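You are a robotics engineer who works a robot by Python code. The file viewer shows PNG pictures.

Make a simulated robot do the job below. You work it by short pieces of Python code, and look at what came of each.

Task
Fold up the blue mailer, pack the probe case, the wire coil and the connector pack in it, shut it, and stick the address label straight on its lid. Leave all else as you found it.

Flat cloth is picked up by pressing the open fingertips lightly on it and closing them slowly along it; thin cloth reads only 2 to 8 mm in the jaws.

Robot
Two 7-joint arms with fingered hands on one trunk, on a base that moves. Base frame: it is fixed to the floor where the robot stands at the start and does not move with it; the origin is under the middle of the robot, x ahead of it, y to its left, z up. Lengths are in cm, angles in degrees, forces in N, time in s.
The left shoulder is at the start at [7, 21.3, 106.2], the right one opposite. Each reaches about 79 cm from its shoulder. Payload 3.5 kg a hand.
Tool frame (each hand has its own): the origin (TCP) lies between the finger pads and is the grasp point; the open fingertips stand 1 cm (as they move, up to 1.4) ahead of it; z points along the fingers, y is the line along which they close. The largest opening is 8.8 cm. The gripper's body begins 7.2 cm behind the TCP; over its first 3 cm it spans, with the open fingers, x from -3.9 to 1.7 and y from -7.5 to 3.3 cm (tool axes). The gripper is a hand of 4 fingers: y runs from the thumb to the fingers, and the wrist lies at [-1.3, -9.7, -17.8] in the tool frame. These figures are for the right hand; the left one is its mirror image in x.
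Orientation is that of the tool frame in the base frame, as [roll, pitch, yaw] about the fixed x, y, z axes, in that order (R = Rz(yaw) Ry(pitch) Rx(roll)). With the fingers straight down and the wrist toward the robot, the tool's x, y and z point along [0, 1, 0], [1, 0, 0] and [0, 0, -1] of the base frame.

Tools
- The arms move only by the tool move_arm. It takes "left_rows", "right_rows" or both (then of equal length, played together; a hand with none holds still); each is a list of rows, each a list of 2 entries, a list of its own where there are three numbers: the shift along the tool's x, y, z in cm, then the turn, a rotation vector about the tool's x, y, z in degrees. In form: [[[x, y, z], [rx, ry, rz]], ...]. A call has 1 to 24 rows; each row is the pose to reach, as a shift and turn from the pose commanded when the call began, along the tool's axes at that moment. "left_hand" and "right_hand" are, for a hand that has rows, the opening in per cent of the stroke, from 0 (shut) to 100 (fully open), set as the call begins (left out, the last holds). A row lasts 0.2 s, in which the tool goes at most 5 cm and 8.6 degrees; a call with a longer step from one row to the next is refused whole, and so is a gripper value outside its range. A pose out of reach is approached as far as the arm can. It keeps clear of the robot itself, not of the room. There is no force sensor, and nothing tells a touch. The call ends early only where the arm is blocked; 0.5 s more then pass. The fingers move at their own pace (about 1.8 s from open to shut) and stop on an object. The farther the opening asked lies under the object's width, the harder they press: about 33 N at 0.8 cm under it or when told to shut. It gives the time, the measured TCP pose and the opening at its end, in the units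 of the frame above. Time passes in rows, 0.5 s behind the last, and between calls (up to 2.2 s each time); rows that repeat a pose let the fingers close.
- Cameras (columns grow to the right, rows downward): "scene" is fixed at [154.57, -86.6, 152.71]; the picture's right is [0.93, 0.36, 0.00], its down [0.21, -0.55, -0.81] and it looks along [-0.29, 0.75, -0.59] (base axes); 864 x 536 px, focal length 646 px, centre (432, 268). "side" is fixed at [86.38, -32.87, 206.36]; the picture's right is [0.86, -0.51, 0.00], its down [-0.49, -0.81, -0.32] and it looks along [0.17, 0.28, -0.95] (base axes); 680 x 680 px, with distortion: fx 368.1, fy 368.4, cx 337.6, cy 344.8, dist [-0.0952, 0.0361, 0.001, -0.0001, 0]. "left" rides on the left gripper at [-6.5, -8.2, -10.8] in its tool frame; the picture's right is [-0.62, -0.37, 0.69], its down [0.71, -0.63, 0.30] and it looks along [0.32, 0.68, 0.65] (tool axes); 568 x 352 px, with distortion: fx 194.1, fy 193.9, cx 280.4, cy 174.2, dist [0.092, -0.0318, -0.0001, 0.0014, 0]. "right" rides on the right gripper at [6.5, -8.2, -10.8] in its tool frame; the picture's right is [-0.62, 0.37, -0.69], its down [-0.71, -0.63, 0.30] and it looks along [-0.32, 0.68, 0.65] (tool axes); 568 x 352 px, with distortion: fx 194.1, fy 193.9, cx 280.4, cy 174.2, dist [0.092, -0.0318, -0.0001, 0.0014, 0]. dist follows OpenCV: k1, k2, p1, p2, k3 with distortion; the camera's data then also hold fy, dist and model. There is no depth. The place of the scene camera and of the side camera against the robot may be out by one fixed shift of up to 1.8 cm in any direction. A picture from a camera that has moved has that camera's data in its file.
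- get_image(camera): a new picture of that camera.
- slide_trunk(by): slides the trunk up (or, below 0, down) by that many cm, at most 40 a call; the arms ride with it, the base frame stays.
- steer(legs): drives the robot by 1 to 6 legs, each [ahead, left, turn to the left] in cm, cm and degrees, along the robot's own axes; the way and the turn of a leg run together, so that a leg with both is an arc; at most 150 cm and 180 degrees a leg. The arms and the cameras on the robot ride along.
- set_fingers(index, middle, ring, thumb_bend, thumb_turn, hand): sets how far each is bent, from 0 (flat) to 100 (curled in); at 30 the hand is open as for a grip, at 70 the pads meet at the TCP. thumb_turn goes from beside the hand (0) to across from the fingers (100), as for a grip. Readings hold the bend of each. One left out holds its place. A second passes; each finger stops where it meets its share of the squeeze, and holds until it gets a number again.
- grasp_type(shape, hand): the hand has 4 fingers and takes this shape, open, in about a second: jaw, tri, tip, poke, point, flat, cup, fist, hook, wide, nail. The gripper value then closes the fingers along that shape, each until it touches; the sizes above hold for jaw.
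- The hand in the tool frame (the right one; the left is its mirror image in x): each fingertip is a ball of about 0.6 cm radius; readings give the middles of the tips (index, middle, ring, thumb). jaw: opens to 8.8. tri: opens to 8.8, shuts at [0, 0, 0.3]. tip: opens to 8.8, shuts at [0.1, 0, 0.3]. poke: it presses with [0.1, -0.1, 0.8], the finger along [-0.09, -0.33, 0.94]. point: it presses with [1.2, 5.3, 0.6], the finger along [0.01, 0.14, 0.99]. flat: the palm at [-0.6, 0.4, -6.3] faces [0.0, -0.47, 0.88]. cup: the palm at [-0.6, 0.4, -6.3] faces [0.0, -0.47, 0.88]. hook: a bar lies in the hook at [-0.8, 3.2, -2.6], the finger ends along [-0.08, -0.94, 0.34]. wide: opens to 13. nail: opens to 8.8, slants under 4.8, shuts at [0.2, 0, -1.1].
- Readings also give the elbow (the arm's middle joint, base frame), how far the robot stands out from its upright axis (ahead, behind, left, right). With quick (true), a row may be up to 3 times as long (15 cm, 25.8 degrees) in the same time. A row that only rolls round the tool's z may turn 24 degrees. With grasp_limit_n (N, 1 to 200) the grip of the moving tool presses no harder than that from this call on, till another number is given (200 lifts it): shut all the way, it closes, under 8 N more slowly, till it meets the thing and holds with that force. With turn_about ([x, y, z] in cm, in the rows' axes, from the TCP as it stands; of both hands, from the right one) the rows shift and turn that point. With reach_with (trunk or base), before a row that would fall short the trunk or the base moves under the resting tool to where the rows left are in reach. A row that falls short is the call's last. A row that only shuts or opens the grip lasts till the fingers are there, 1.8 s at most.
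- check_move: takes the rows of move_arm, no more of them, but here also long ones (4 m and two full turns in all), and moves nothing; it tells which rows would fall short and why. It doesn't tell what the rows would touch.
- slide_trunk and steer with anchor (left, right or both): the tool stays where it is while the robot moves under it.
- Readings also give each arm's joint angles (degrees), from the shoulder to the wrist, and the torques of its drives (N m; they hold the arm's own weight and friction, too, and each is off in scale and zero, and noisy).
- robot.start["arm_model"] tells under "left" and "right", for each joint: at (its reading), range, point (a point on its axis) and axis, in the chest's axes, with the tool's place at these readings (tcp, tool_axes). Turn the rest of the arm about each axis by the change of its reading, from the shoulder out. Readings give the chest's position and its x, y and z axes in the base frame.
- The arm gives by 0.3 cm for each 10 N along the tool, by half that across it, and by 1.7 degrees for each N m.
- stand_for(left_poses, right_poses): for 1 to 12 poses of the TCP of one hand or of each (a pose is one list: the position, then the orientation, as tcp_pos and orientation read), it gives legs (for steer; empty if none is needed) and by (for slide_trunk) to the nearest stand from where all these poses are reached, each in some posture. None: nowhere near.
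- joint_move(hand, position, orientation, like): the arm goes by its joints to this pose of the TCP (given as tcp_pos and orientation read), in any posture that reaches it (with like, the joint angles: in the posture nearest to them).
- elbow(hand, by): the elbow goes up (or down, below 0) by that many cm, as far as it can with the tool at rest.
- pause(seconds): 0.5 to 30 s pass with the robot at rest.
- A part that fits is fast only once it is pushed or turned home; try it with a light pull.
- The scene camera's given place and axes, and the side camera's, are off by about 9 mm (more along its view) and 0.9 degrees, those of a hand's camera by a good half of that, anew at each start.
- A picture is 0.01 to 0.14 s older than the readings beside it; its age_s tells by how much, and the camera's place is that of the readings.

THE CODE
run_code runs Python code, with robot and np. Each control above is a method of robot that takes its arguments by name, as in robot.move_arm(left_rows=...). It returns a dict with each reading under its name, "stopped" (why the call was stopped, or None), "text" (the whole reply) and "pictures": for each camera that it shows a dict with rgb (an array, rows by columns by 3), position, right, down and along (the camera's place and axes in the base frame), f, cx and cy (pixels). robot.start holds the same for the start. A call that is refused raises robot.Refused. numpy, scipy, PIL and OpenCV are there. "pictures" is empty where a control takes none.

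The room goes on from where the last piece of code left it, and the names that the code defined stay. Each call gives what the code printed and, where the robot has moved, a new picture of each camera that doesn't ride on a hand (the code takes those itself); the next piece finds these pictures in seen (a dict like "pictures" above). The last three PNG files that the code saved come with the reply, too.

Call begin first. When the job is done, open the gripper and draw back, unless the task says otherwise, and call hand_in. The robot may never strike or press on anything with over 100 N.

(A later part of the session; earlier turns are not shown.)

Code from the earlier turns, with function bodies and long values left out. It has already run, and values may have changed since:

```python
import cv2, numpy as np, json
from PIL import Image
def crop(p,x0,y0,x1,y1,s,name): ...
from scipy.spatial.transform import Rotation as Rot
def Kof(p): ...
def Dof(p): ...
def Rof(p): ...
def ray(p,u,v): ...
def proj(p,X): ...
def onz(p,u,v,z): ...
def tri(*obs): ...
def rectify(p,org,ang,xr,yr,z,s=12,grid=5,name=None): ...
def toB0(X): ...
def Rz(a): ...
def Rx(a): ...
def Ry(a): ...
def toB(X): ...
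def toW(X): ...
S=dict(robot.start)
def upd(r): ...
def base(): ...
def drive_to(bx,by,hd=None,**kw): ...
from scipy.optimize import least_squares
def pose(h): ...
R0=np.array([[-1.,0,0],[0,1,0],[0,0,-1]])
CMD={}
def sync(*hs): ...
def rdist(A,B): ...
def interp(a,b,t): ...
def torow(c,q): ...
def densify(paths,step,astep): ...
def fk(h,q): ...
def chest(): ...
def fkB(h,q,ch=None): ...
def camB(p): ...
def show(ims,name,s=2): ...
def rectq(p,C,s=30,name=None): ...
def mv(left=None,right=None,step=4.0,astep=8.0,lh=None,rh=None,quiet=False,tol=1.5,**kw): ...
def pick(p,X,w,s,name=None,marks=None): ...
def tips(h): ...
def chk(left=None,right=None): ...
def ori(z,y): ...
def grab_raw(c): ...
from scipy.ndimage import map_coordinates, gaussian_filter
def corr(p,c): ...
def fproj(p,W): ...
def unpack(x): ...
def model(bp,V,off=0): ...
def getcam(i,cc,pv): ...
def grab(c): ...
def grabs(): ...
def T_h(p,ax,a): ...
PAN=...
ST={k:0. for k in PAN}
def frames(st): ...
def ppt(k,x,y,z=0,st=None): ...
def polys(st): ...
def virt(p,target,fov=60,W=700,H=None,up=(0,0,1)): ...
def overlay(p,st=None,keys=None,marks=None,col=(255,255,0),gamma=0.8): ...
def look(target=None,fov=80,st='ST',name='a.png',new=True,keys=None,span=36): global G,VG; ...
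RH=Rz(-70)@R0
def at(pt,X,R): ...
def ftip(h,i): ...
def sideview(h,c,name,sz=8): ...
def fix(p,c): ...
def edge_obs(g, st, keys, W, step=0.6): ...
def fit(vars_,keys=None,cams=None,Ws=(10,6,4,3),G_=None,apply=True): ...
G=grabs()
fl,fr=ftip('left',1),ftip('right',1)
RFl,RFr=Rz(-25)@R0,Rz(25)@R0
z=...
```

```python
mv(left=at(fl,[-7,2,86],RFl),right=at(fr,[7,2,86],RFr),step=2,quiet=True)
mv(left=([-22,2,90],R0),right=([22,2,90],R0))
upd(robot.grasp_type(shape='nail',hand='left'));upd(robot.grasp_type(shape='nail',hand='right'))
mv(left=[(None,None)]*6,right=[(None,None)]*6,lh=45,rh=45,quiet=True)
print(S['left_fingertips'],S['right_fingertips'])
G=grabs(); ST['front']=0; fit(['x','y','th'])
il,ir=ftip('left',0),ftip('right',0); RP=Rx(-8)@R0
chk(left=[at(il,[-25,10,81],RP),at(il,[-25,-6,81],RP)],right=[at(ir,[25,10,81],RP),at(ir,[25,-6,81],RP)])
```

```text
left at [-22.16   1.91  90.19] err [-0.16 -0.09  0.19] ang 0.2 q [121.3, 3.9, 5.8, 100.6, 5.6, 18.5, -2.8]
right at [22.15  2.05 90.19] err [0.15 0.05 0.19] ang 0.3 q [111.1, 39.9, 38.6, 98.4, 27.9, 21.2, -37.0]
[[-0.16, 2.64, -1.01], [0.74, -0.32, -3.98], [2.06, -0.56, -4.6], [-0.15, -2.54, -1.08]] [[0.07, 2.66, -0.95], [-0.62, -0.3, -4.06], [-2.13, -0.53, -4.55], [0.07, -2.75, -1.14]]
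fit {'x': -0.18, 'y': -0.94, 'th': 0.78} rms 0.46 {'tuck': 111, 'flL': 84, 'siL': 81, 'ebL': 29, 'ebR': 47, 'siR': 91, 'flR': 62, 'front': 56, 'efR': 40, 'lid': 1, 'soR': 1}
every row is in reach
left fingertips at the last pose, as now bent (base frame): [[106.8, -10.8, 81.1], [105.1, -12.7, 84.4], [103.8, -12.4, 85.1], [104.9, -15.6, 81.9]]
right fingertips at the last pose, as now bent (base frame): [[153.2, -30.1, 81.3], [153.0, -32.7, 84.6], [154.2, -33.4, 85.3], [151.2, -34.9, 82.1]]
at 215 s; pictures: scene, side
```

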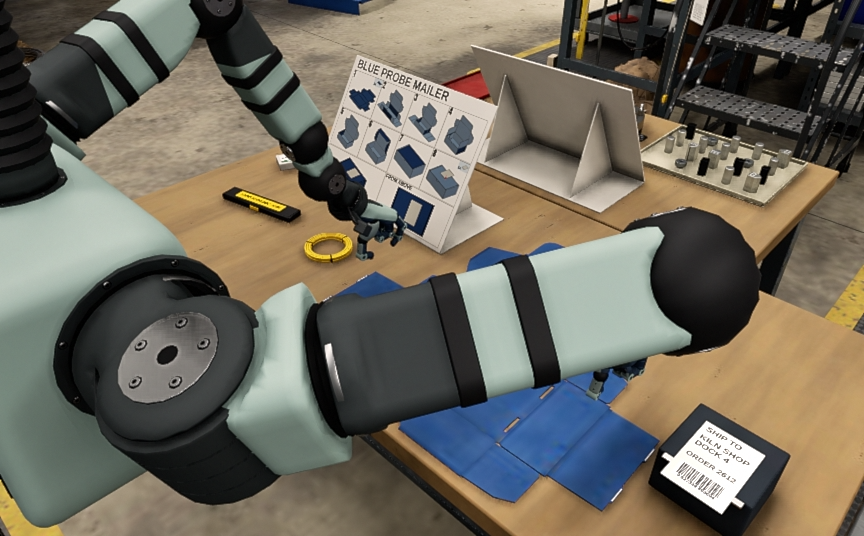

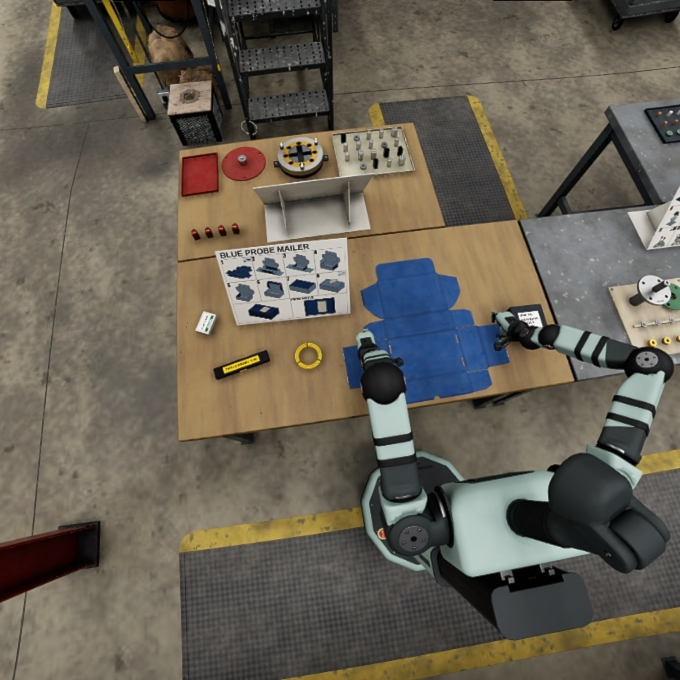

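```python
RP=Rx(-6)@R0
def both(y,z,x=25,**k): return mv(left=at(il,[-x,y,z],RP),right=at(ir,[x,y,z],RP),**k)
both(8.8,83); both(8.8,81,step=1,quiet=True); both(8.8,80.4,step=.5); print(tips('left')[[0,3]],tips('right')[[0,3]])
both(4,80.4,step=.6); print(tips('left')[[0,3]],tips('right')[[0,3]])
ST['y']=-4; ST['th']=0; look()
```

```text
left at [-25.45   6.09  82.42] err [-0.29  0.02  0.15] ang 0.3 q [102.9, 5.9, 3.6, 73.8, 1.4, 4.2, -6.8]
right at [25.25  6.16 82.49] err [0.18 0.1  0.16] ang 0.6 q [94.8, 31.7, 39.8, 70.3, 22.2, 6.1, -42.7]
left at [-25.38   6.01  79.8 ] err [-0.22 -0.06  0.13] ang 0.4 q [98.1, 5.5, 3.9, 69.4, 1.5, 4.3, -6.4]
right at [25.18  6.02 80.04] err [ 0.11 -0.04  0.31] ang 0.3 q [90.5, 30.2, 39.4, 66.4, 19.2, 5.8, -42.9]
[[-25.26   8.77  80.67]
 [-25.21   3.6   81.14]] [[25.12  8.76 80.71]
 [25.1   3.4  81.46]]
left at [-25.45   1.18  79.82] err [-0.29 -0.09  0.15] ang 0.4 q [102.7, 6.5, 3.1, 84.3, 0.8, 14.8, -7.1]
right at [25.22  1.09 79.96] err [ 0.15 -0.17  0.23] ang 0.3 q [94.4, 36.4, 37.1, 81.9, 18.2, 15.4, -42.7]
[[-25.42   3.78  80.65]
 [-25.29  -1.24  81.15]] [[25.16  3.83 80.64]
 [25.14 -1.53 81.37]]
at 221 s; pictures: scene, side, a.png
```

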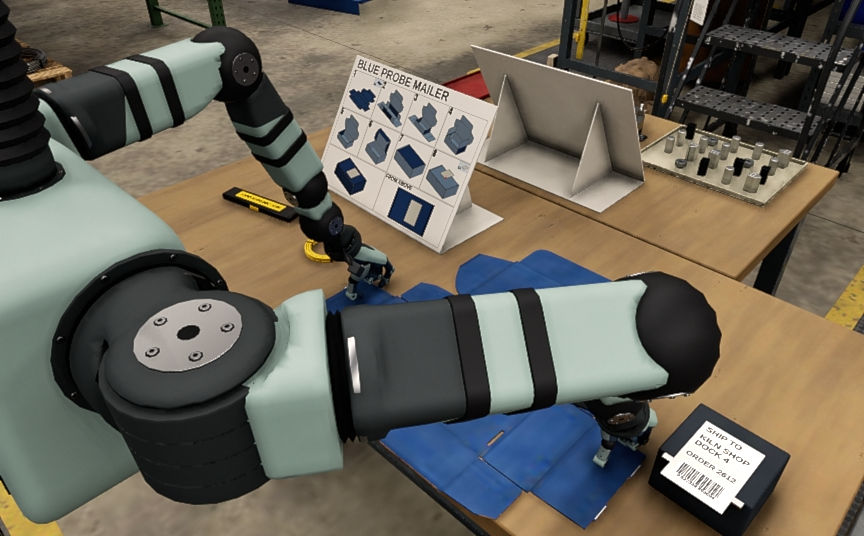

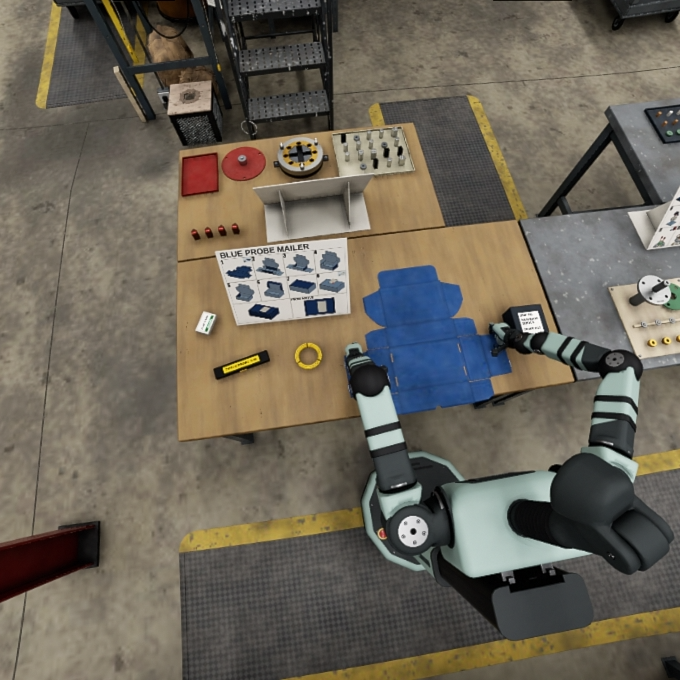

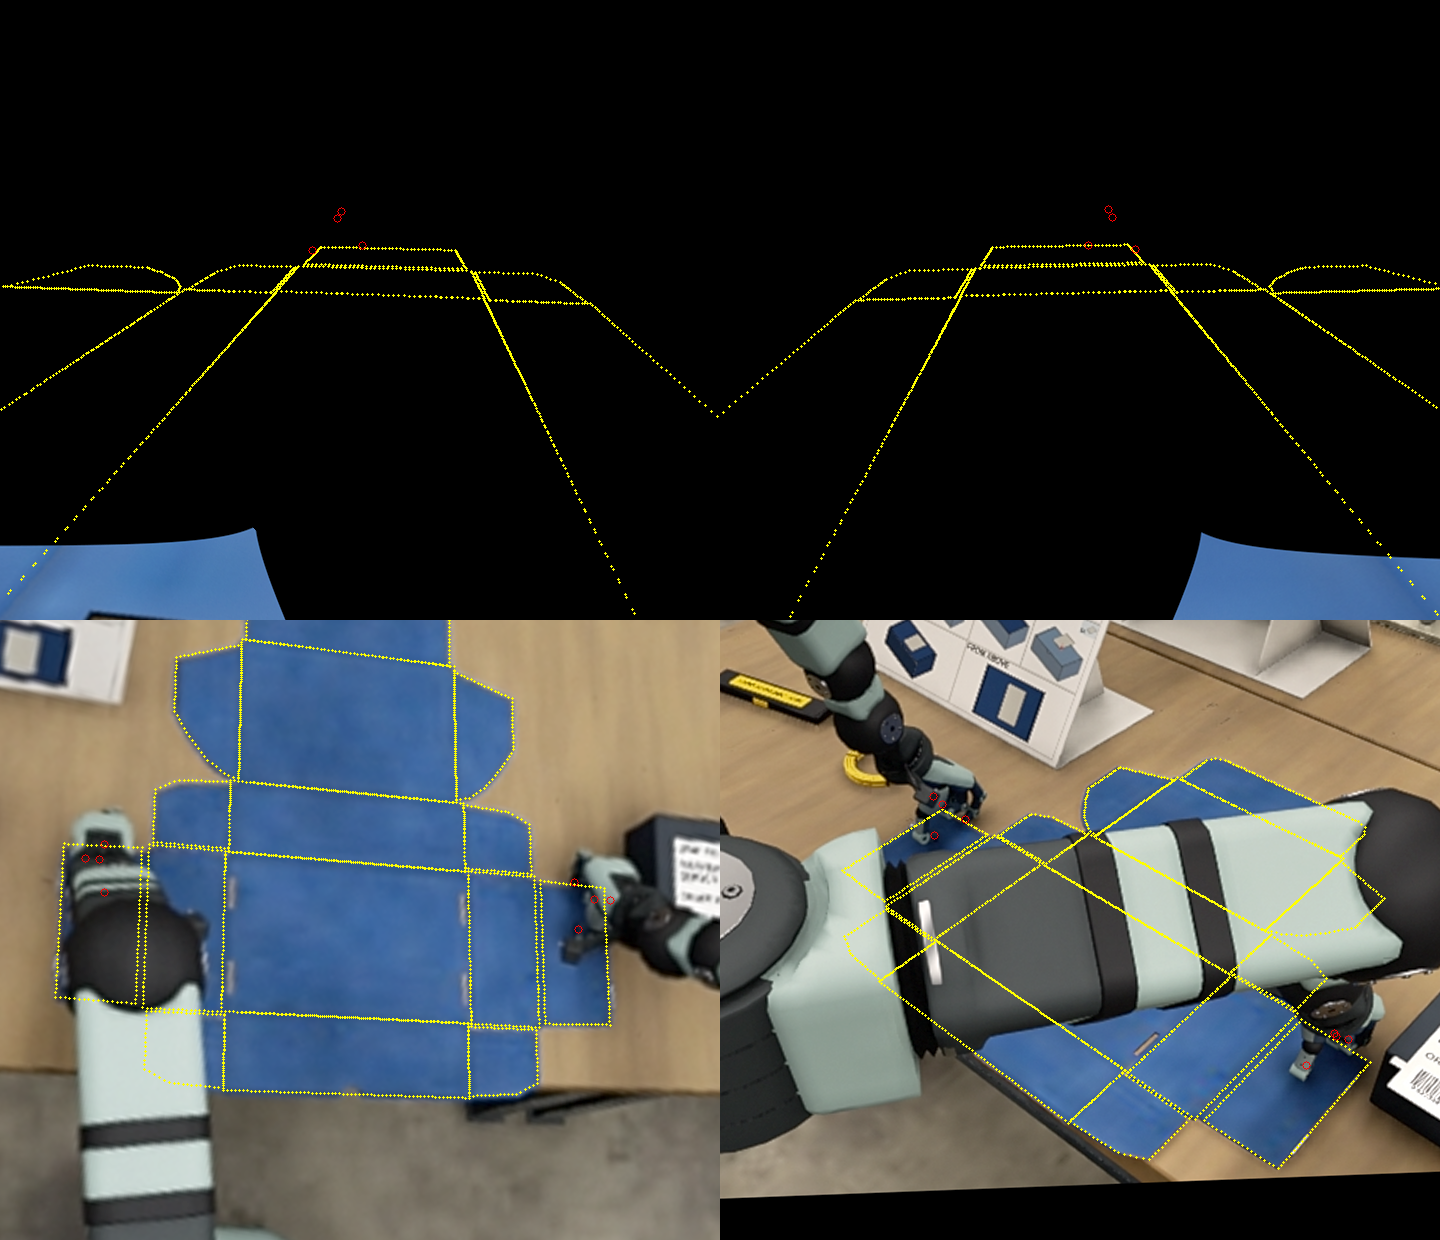

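```python
both(-6.3,80.4,step=.6); both(-5.8,83,step=1,quiet=True); both(-4,92,x=18)
drive_to(-3,-71,90); upd(robot.pause(seconds=1)); sync(); print(chest(),pose('left')[0],pose('right')[0])
ST['y']=-14.3; G=grabs(); fit(['x','y','th']); fit(['x','y','th','z','front']); look(new=False)
```

```text
left at [-25.31  -9.03  79.73] err [-0.15 -0.    0.06] ang 0.4 q [106.8, 8.1, 1.5, 108.1, -0.8, 34.7, -8.5]
right at [25.14 -9.14 79.9 ] err [ 0.07 -0.09  0.17] ang 0.4 q [98.3, 48.5, 32.1, 106.4, 14.8, 32.3, -46.7]
left at [-18.2   -6.98  91.21] err [-0.04 -0.25 -0.06] ang 0.2 q [129.7, -0.6, 11.5, 118.3, 12.3, 21.2, 6.6]
right at [18.04 -6.63 91.47] err [-0.03  0.12  0.14] ang 0.4 q [117.4, 39.4, 40.2, 117.5, 41.6, 26.3, -21.6]
base [ -3.26 -70.33  89.96]
(array([ -2.92, -67.43, 122.87]), array([[-0.  , -1.  ,  0.  ],
       [ 1.  , -0.  ,  0.03],
       [-0.03,  0.  ,  1.  ]])) [-18.47 -18.83  91.3 ] [ 17.88 -18.72  91.54]
fit {'x': -0.35, 'y': -14.56, 'th': -0.08} rms 0.68 {'siL': 99, 'efL': 16, 'flL': 84, 'tuck': 116, 'ebL': 57, 'ebR': 38, 'siR': 64, 'flR': 62, 'front': 27, 'soL': 3, 'lid': 1, 'soR': 1, 'efR': 20}
fit {'x': -0.25, 'y': -14.69, 'th': -0.06, 'z': 80.48, 'front': 1.96} rms 0.41 {'siL': 99, 'efL': 25, 'flL': 85, 'tuck': 116, 'ebL': 55, 'soL': 3, 'front': 29, 'siR': 66, 'flR': 62, 'lid': 2, 'soR': 3, 'efR': 31, 'ebR': 38}
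at 231 s; pictures: scene, side, a.png
```

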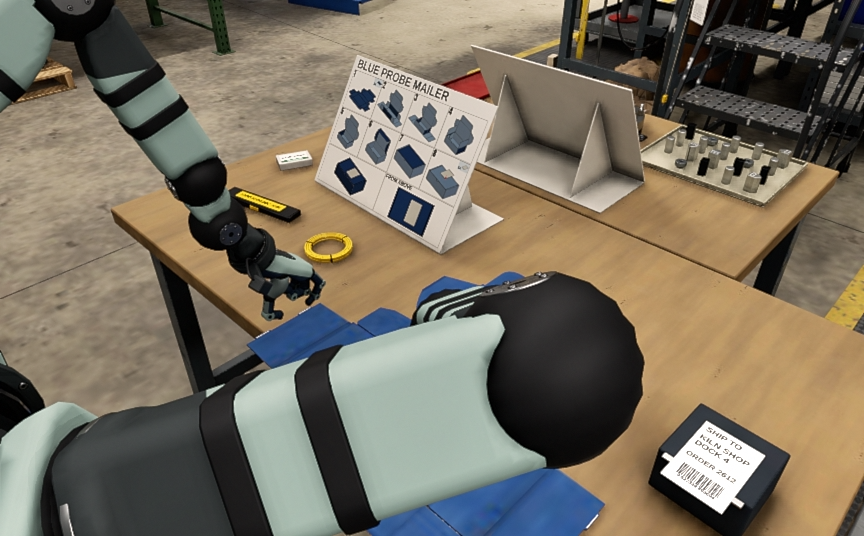

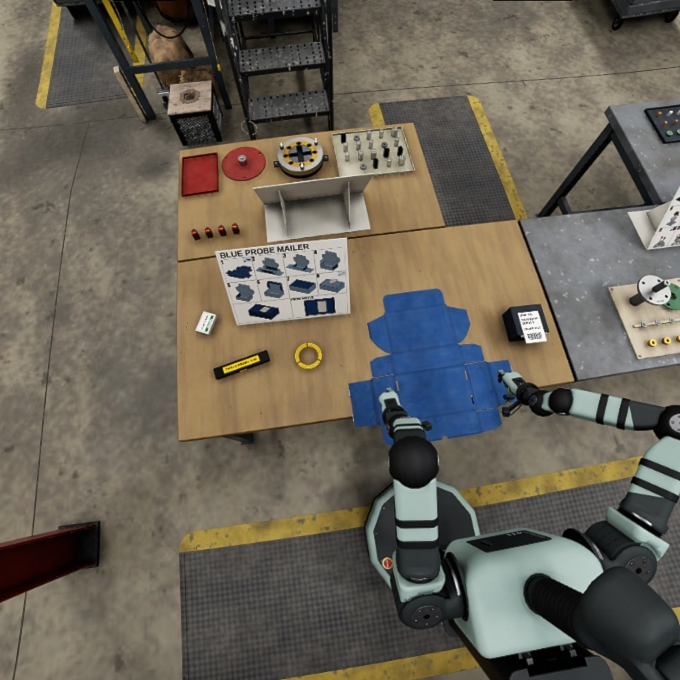

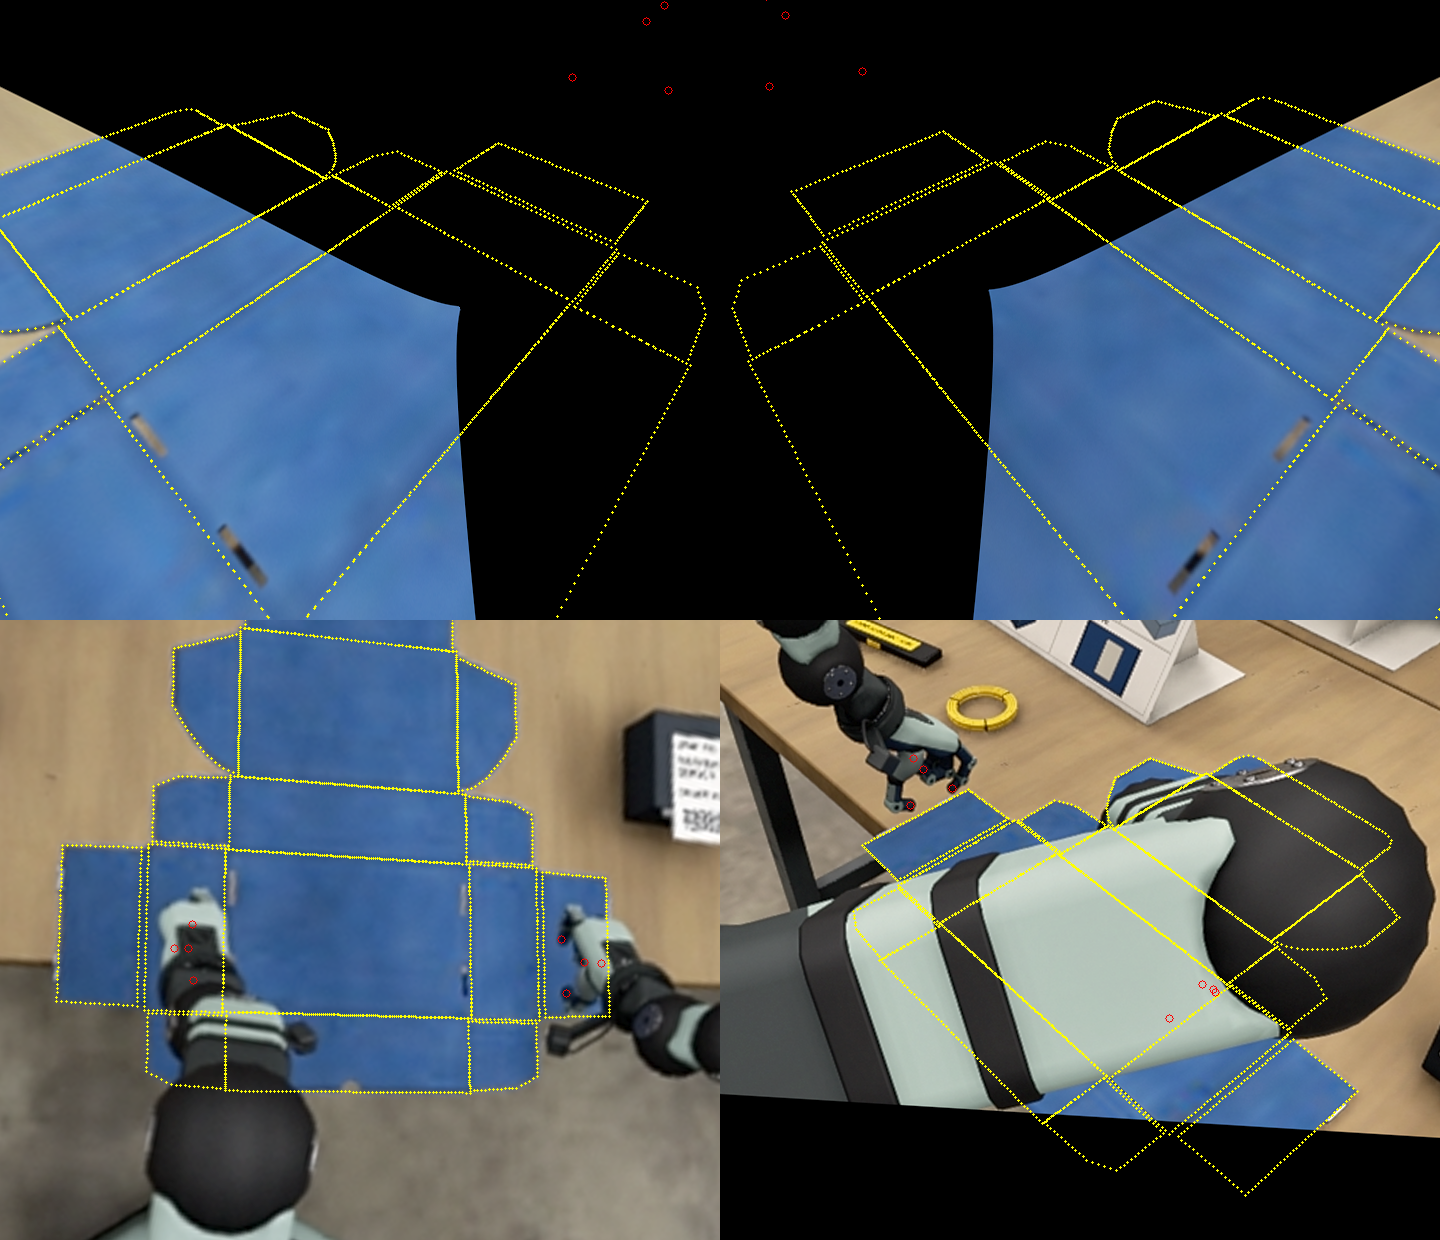

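```python
def look(target=None,fov=100,st='ST',name='a.png',new=True,keys=None,span=36,lim=22):
    global G,VG
    if new: G=grabs()
    if isinstance(st,str): st=ST
    target=np.array(target if target is not None else [ST['x'],ST['y'],84.],float); ims=[]; VG={}
    for c in ('left','right','side','scene'):
        g=G[c]; t=target
        if c in('left','right'):
            fv=fov; d=t-g['position']; d/=np.linalg.norm(d); ax=g['along']+(0.3 if c=='left' else -0.3)*g['right']; ax/=np.linalg.norm(ax)
            a=np.degrees(np.arccos(d@ax))
            if a>lim and fov>70:
                k=np.cross(ax,d);k/=np.linalg.norm(k); t=g['position']+10*Rot.from_rotvec(k*np.radians(lim)).apply(ax)
        else: fv=2*np.degrees(np.arctan(span/np.linalg.norm(g['position']-target)))
        VG[c]=virt(g,t,fv,720,620)
        ims.append(overlay(VG[c],st,keys,np.vstack([tips('left'),tips('right')])))
    Image.fromarray(np.vstack([np.hstack(ims[:2]),np.hstack(ims[2:])])).save(name)
ST.update(z=80.4,front=0)
def shape(h,s,wait=0.8): upd(robot.grasp_type(shape=s,hand=h)); wait and upd(robot.pause(seconds=wait))
shape('left','jaw',0);shape('right','flat')
FR=np.array([-0.9,8.95,-1.6]);FL=FR*[-1,1,1]
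RF=Rz(15)@Rx(13)@R0
def arc(k,x,y,off,a,st=None):
    s=dict(st or ST); s[k]=a; return ppt(k,x,y,off,s)
p0=arc('front',4,-14.5,-1.6,0)
chk(right=[at(FR,p0+[0,-4,10],RF),at(FR,p0+[0,-4,0],RF),at(FR,p0,RF),at(FR,arc('front',4,-14.5,-.8,120),RF)])
```

```text
every row is in reach
right fingertips at the last pose, as now bent (base frame): [[126.1, -35.9, 86.5], [128.1, -35.3, 86.2], [129.8, -36.3, 86.4], [123.2, -39.3, 87.6]]
at 234 s; pictures: scene, side
```

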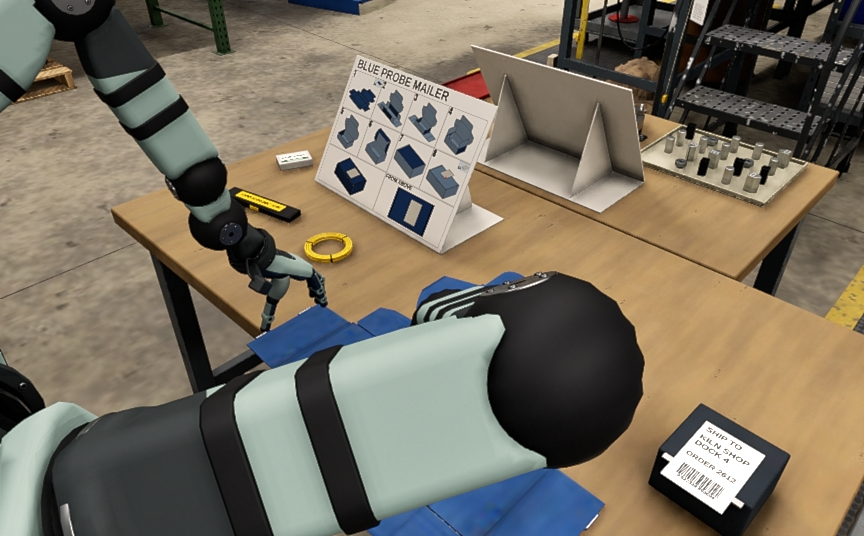

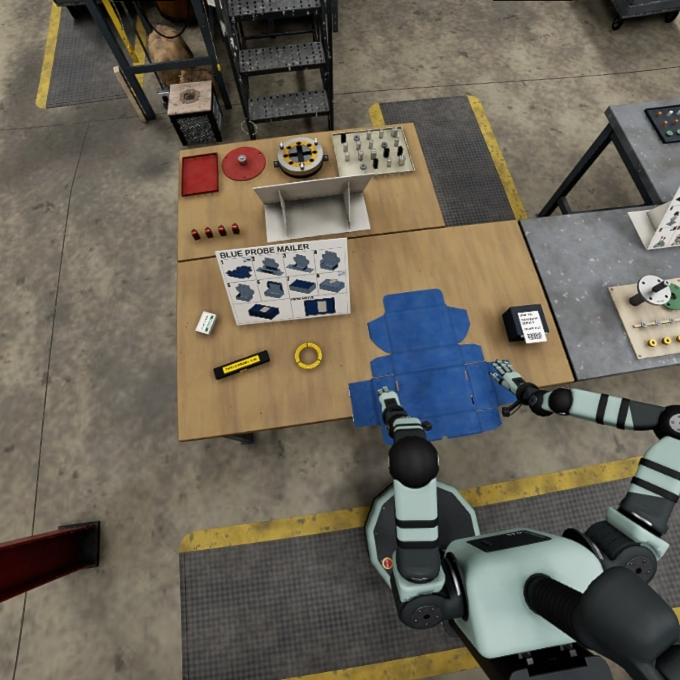

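```python
HL=np.array([-5,-11.5])
mv(left=([*HL,84],RH),right=at(FR,p0+[0,-4,10],RF))
mv(left=[([*HL,81.4],RH),([*HL,80.7],RH)],step=1)
mv(right=[at(FR,p0+[0,-4,0],RF),at(FR,p0,RF)],step=2)
mv(right=[at(FR,arc('front',4,-14.5,-.75,a),RF) for a in range(0,61,6)])
ST['front']=60; look([0,-24,83],name='a.png')
mv(right=[at(FR,arc('front',4,-14.5,-.75,a),RF) for a in range(54,-7,-10)])
ST['front']=35; look([0,-24,83],name='b.png')
```

```text
left at [ -5.07 -11.59  84.1 ] err [-0.07 -0.09  0.1 ] ang 0.5 q [99.3, -5.3, 4.1, 64.5, -31.0, -13.9, -52.1]
right at [  5.03 -41.44  85.09] err [ 0.01  0.06 -0.14] ang 0.2 q [49.0, 35.0, 73.9, 141.7, 63.0, 104.5, -26.5]
left at [ -4.93 -11.44  81.19] err [0.07 0.06 0.49] ang 0.8 q [92.8, -5.0, 4.1, 57.3, -31.1, -14.5, -52.7]
right at [  5.08 -37.48  75.12] err [ 0.05  0.02 -0.11] ang 0.8 q [69.9, 3.3, 33.6, 115.6, 63.7, 91.8, 21.5]
right at [  5.17 -35.22  81.69] err [ 0.14 -0.22 -0.22] ang 0.8 q [77.5, 16.1, 45.3, 128.8, 61.4, 89.3, 5.8]
right at [  5.11 -37.47  75.43] err [ 0.08 -0.08  0.01] ang 0.7 q [70.8, 3.5, 33.0, 116.6, 60.0, 92.3, 18.4]
at 251 s; pictures: scene, side, a.png, b.png
```

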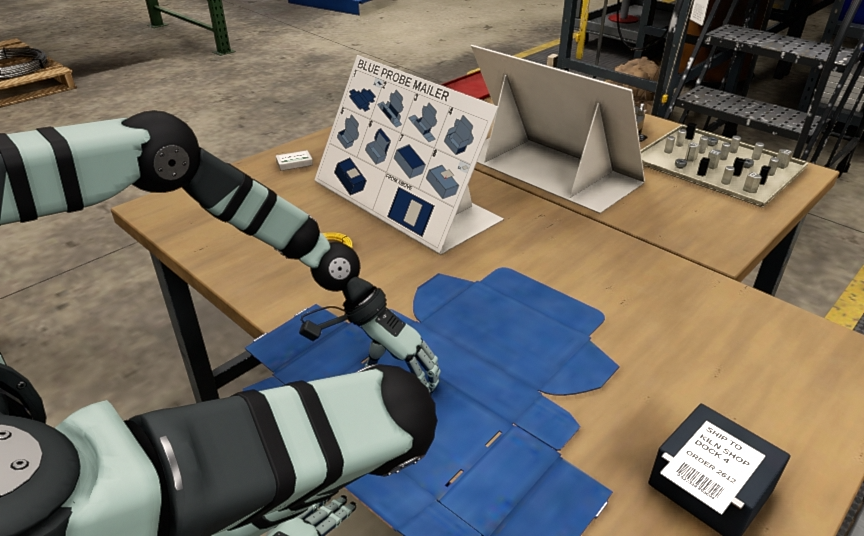

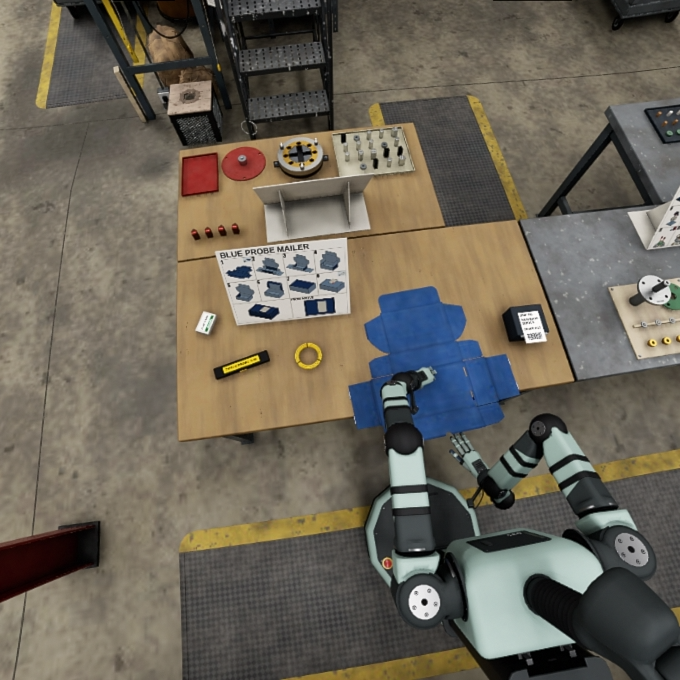

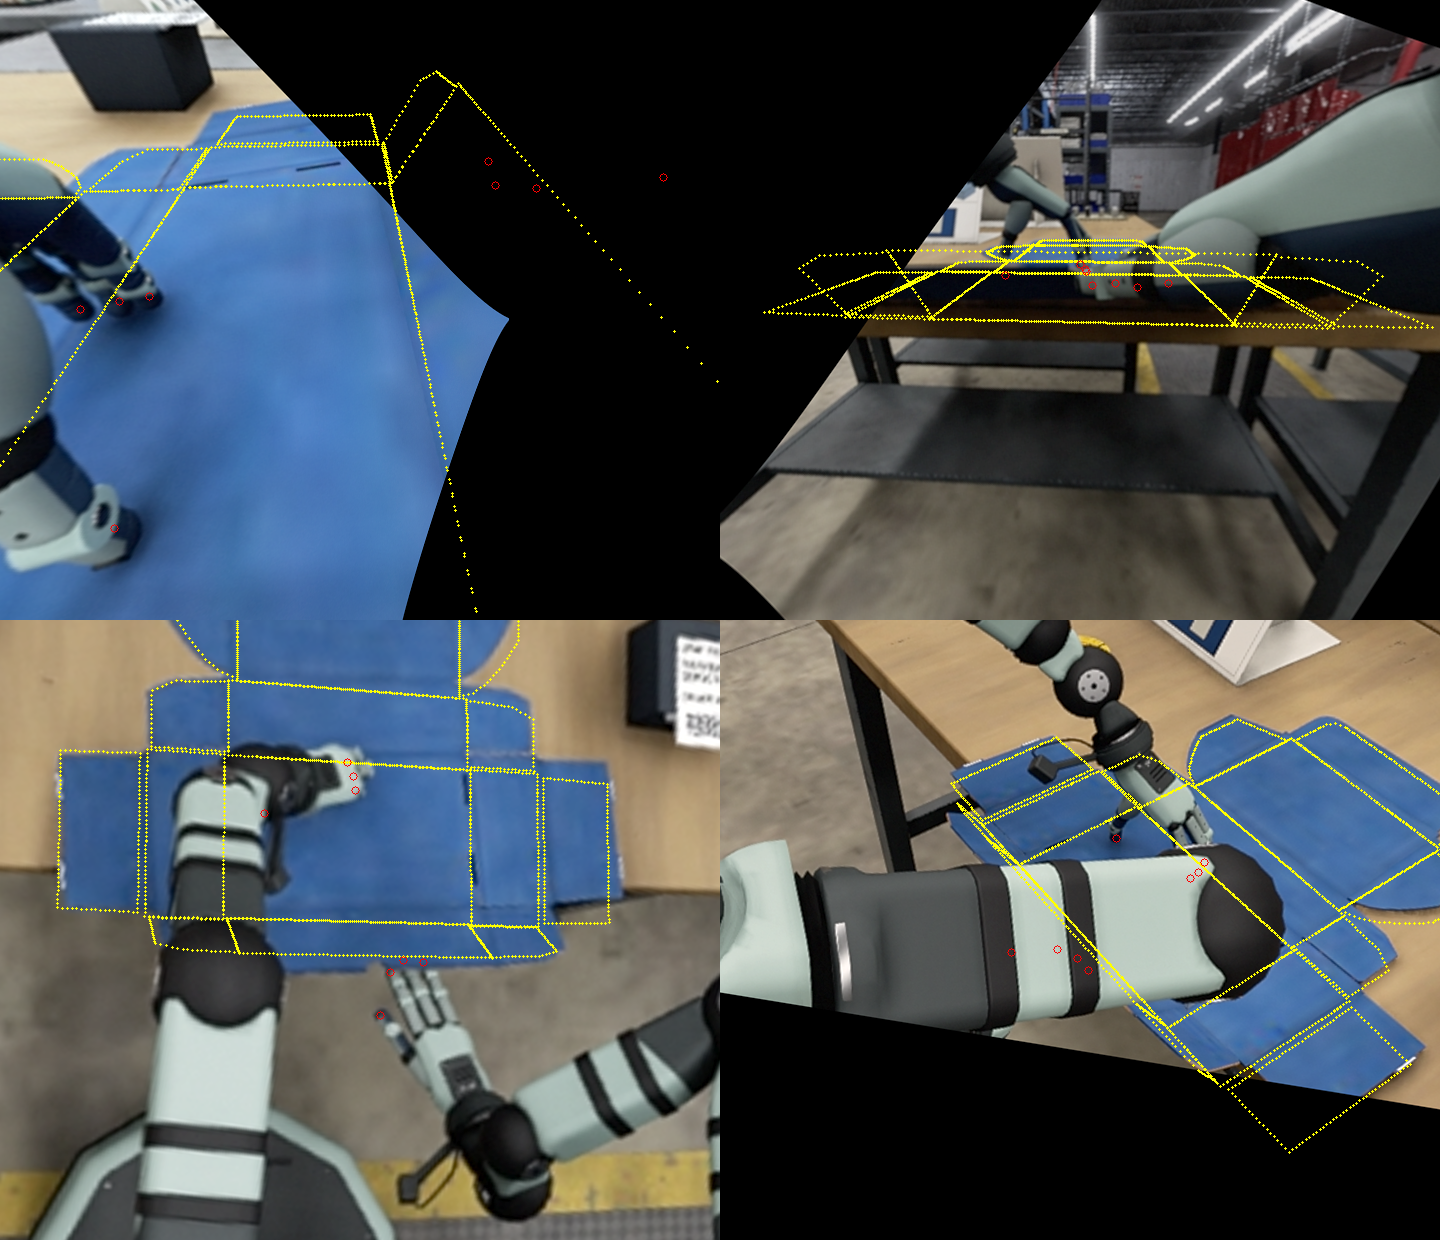

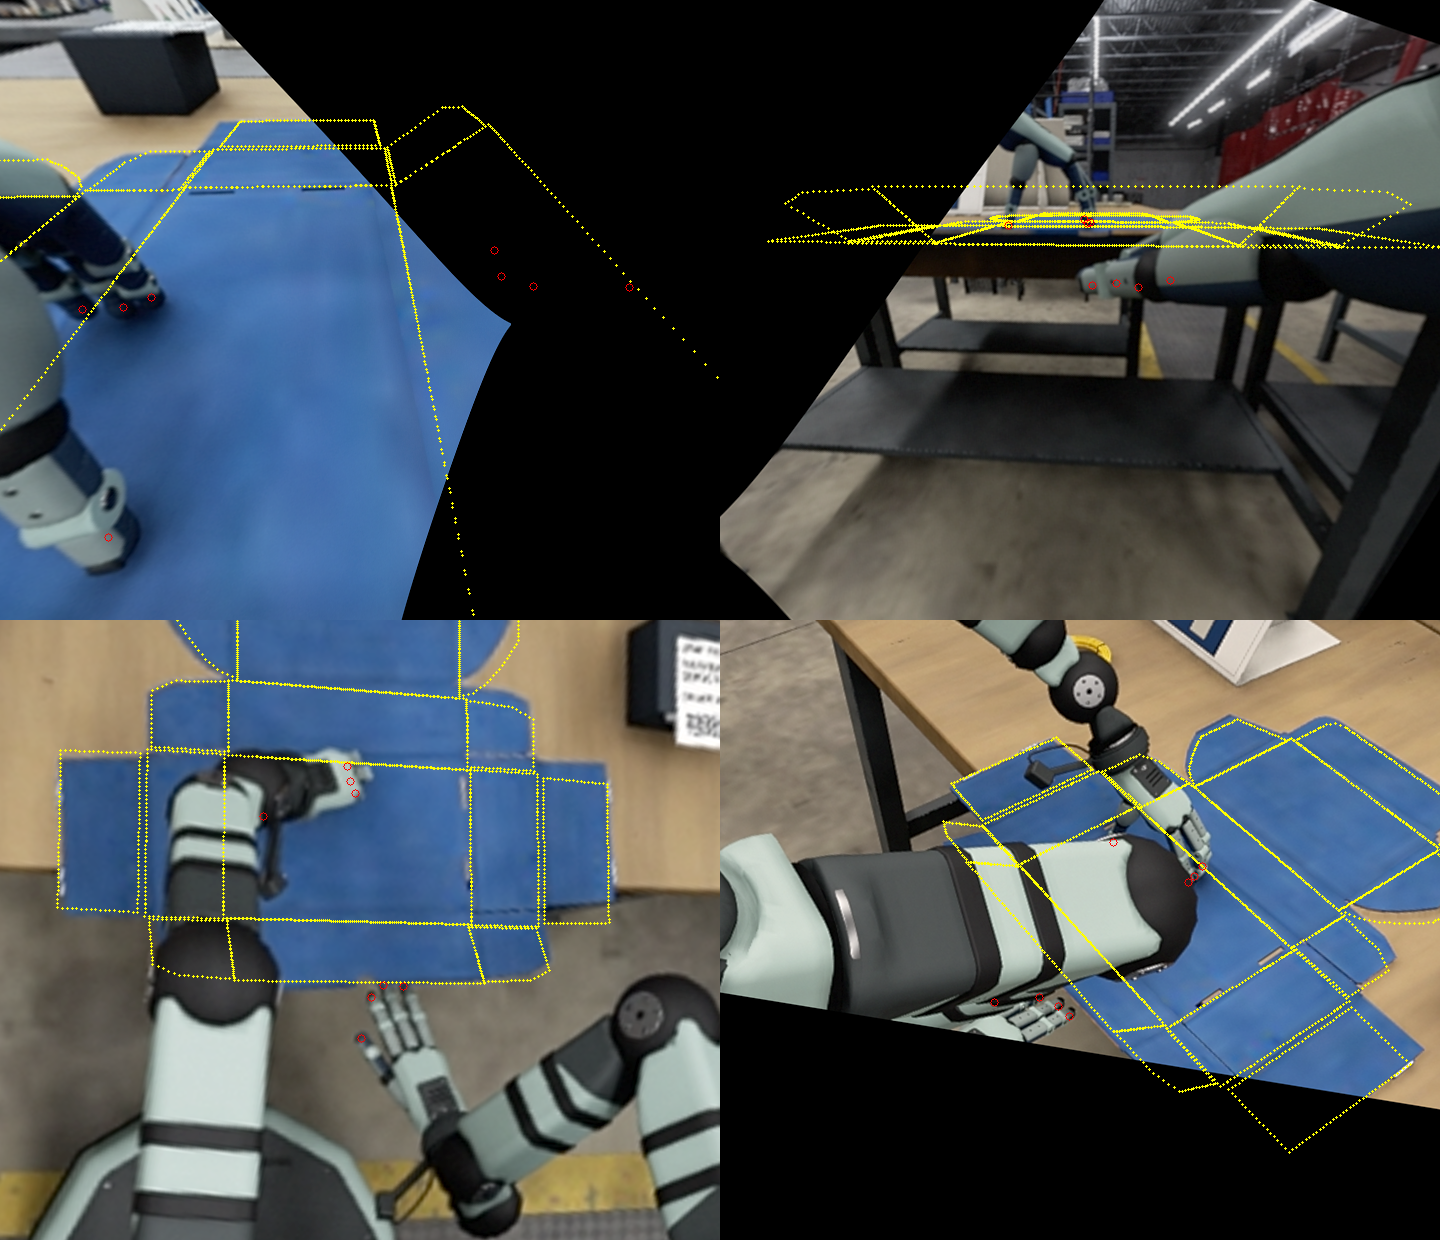

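```python
mv(left=([-8,-14,90],RH),right=at(FR,p0+[2,-4,0],RF))
mv(right=at(FR,p0+[4,-2,10],RF))
ST.update(front=3,th=3.5,y=-14,x=0); G=grabs(); fit(['x','y','th'],keys=['tuck','flL','flR','ebL','ebR','siL','siR']); fit(['x','y','th','front','back','soL','soR'])
look([0,-20,82],new=False)
```

```text
left at [ -8.05 -14.17  90.18] err [-0.05 -0.17  0.18] ang 0.1 q [114.1, -3.3, 1.3, 83.5, -34.1, -10.3, -54.4]
right at [  7.32 -41.64  74.99] err [ 0.29 -0.14 -0.24] ang 0.2 q [63.6, 10.9, 34.7, 120.0, 59.5, 102.2, 12.3]
right at [  9.13 -39.5   85.17] err [ 0.11  0.   -0.06] ang 0.2 q [74.5, 29.5, 45.7, 142.3, 55.9, 100.1, -7.7]
fit {'x': -0.1, 'y': -13.88, 'th': 2.93} rms 0.47 {'siR': 119, 'ebL': 45, 'tuck': 176, 'flL': 97, 'ebR': 55, 'siL': 72, 'flR': 63}
fit {'x': -0.12, 'y': -13.75, 'th': 2.92, 'front': 12.45, 'back': -0.2, 'soL': 0.12, 'soR': -0.34} rms 0.54 {'front': 66, 'siR': 119, 'efL': 21, 'ebL': 45, 'tuck': 177, 'flL': 98, 'soR': 3, 'efR': 29, 'ebR': 53, 'siL': 71, 'lid': 11, 'soL': 9, 'sbL': 2, 'flR': 63}
at 254 s; pictures: scene, side, a.png
```

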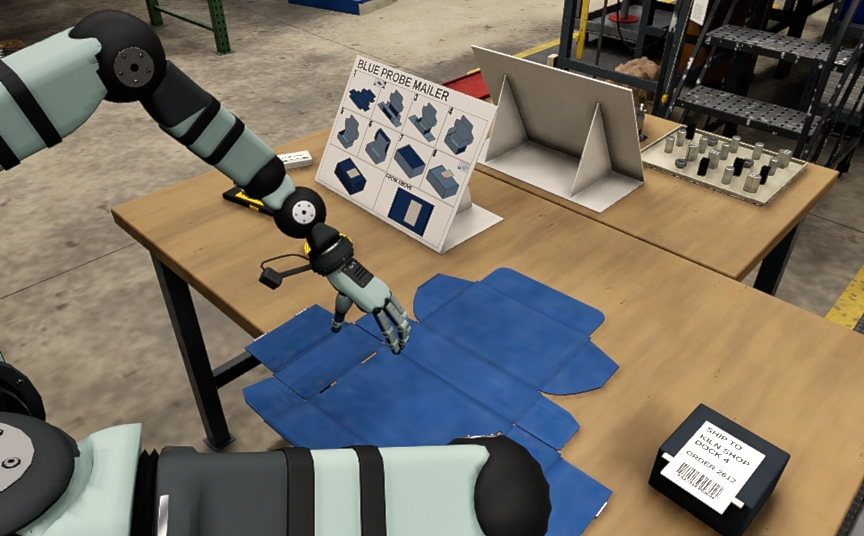

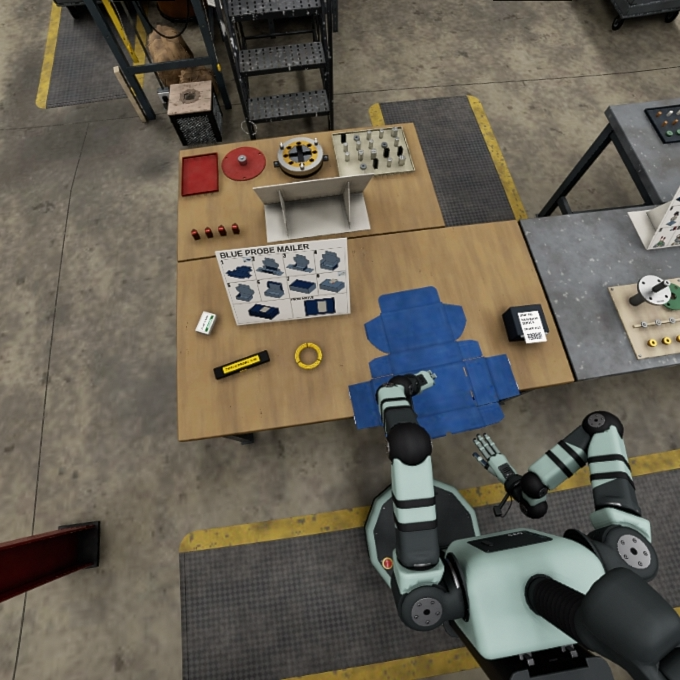

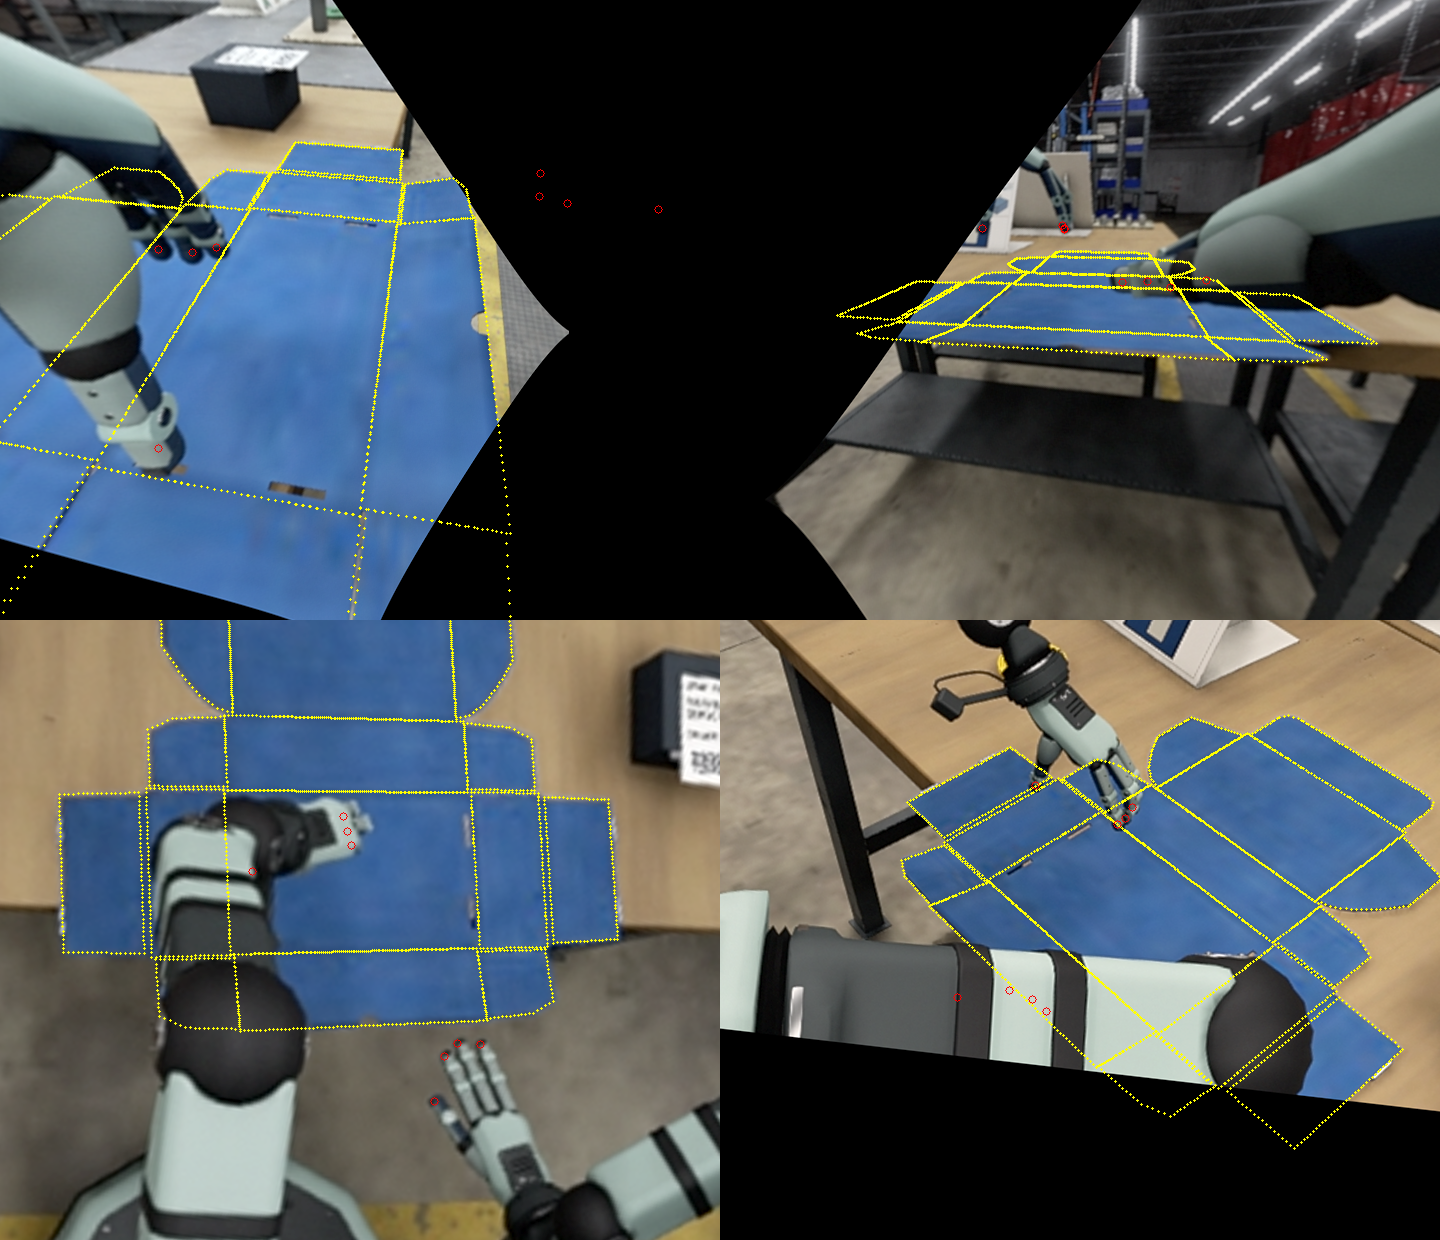

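```python
RH2=Rz(-87)@R0
mv(left=([0.5,-17.4,85],RH2),lh=65)
mv(left=[([0.5,-17.4,81.4],RH2),([0.5,-17.4,80.45],RH2)],step=1); print(tips('left'))
p0=arc('front',3,-14.4,-1.6,8)
mv(right=[at(FR,p0+[0,-4,0],RF),at(FR,p0,RF)],step=3)
mv(right=[at(FR,arc('front',3,-14.4,-.75,a),RF) for a in range(10,56,5)]); print(tips('left'),S['right_fingertips'])
ST['front']=55; look([0,-22,83],name='a.png')
```

```text
left at [  0.55 -17.43  84.99] err [ 0.05 -0.03 -0.01] ang 0.3 q [102.5, -12.9, 3.5, 70.4, -35.9, -15.3, -59.6]
left at [  0.7  -16.98  81.24] err [0.2  0.42 0.79] ang 0.9 q [94.1, -12.5, 2.7, 61.7, -35.1, -15.6, -60.5]
[[  4.16 -17.32  80.87]
 [  4.04 -15.89  80.97]
 [  4.07 -14.5   81.28]
 [ -2.88 -17.34  80.99]]
right at [  5.08 -36.55  76.1 ] err [ 0.17 -0.1  -0.01] ang 0.7 q [73.6, 2.4, 32.2, 117.3, 60.2, 90.0, 20.5]
right at [  4.91 -34.47  81.26] err [ 0.11 -0.21 -0.22] ang 1.3 q [80.0, 11.8, 42.4, 126.9, 63.6, 86.6, 12.5]
[[  4.35 -17.03  80.99]
 [  4.23 -15.62  81.02]
 [  4.17 -14.25  81.31]
 [ -2.79 -16.84  81.06]] [[0.96, 8.1, -2.07], [-0.83, 8.71, -1.39], [-2.88, 8.22, -1.96], [3.4, 4.68, -3.94]]
at 262 s; pictures: scene, side, a.png
```

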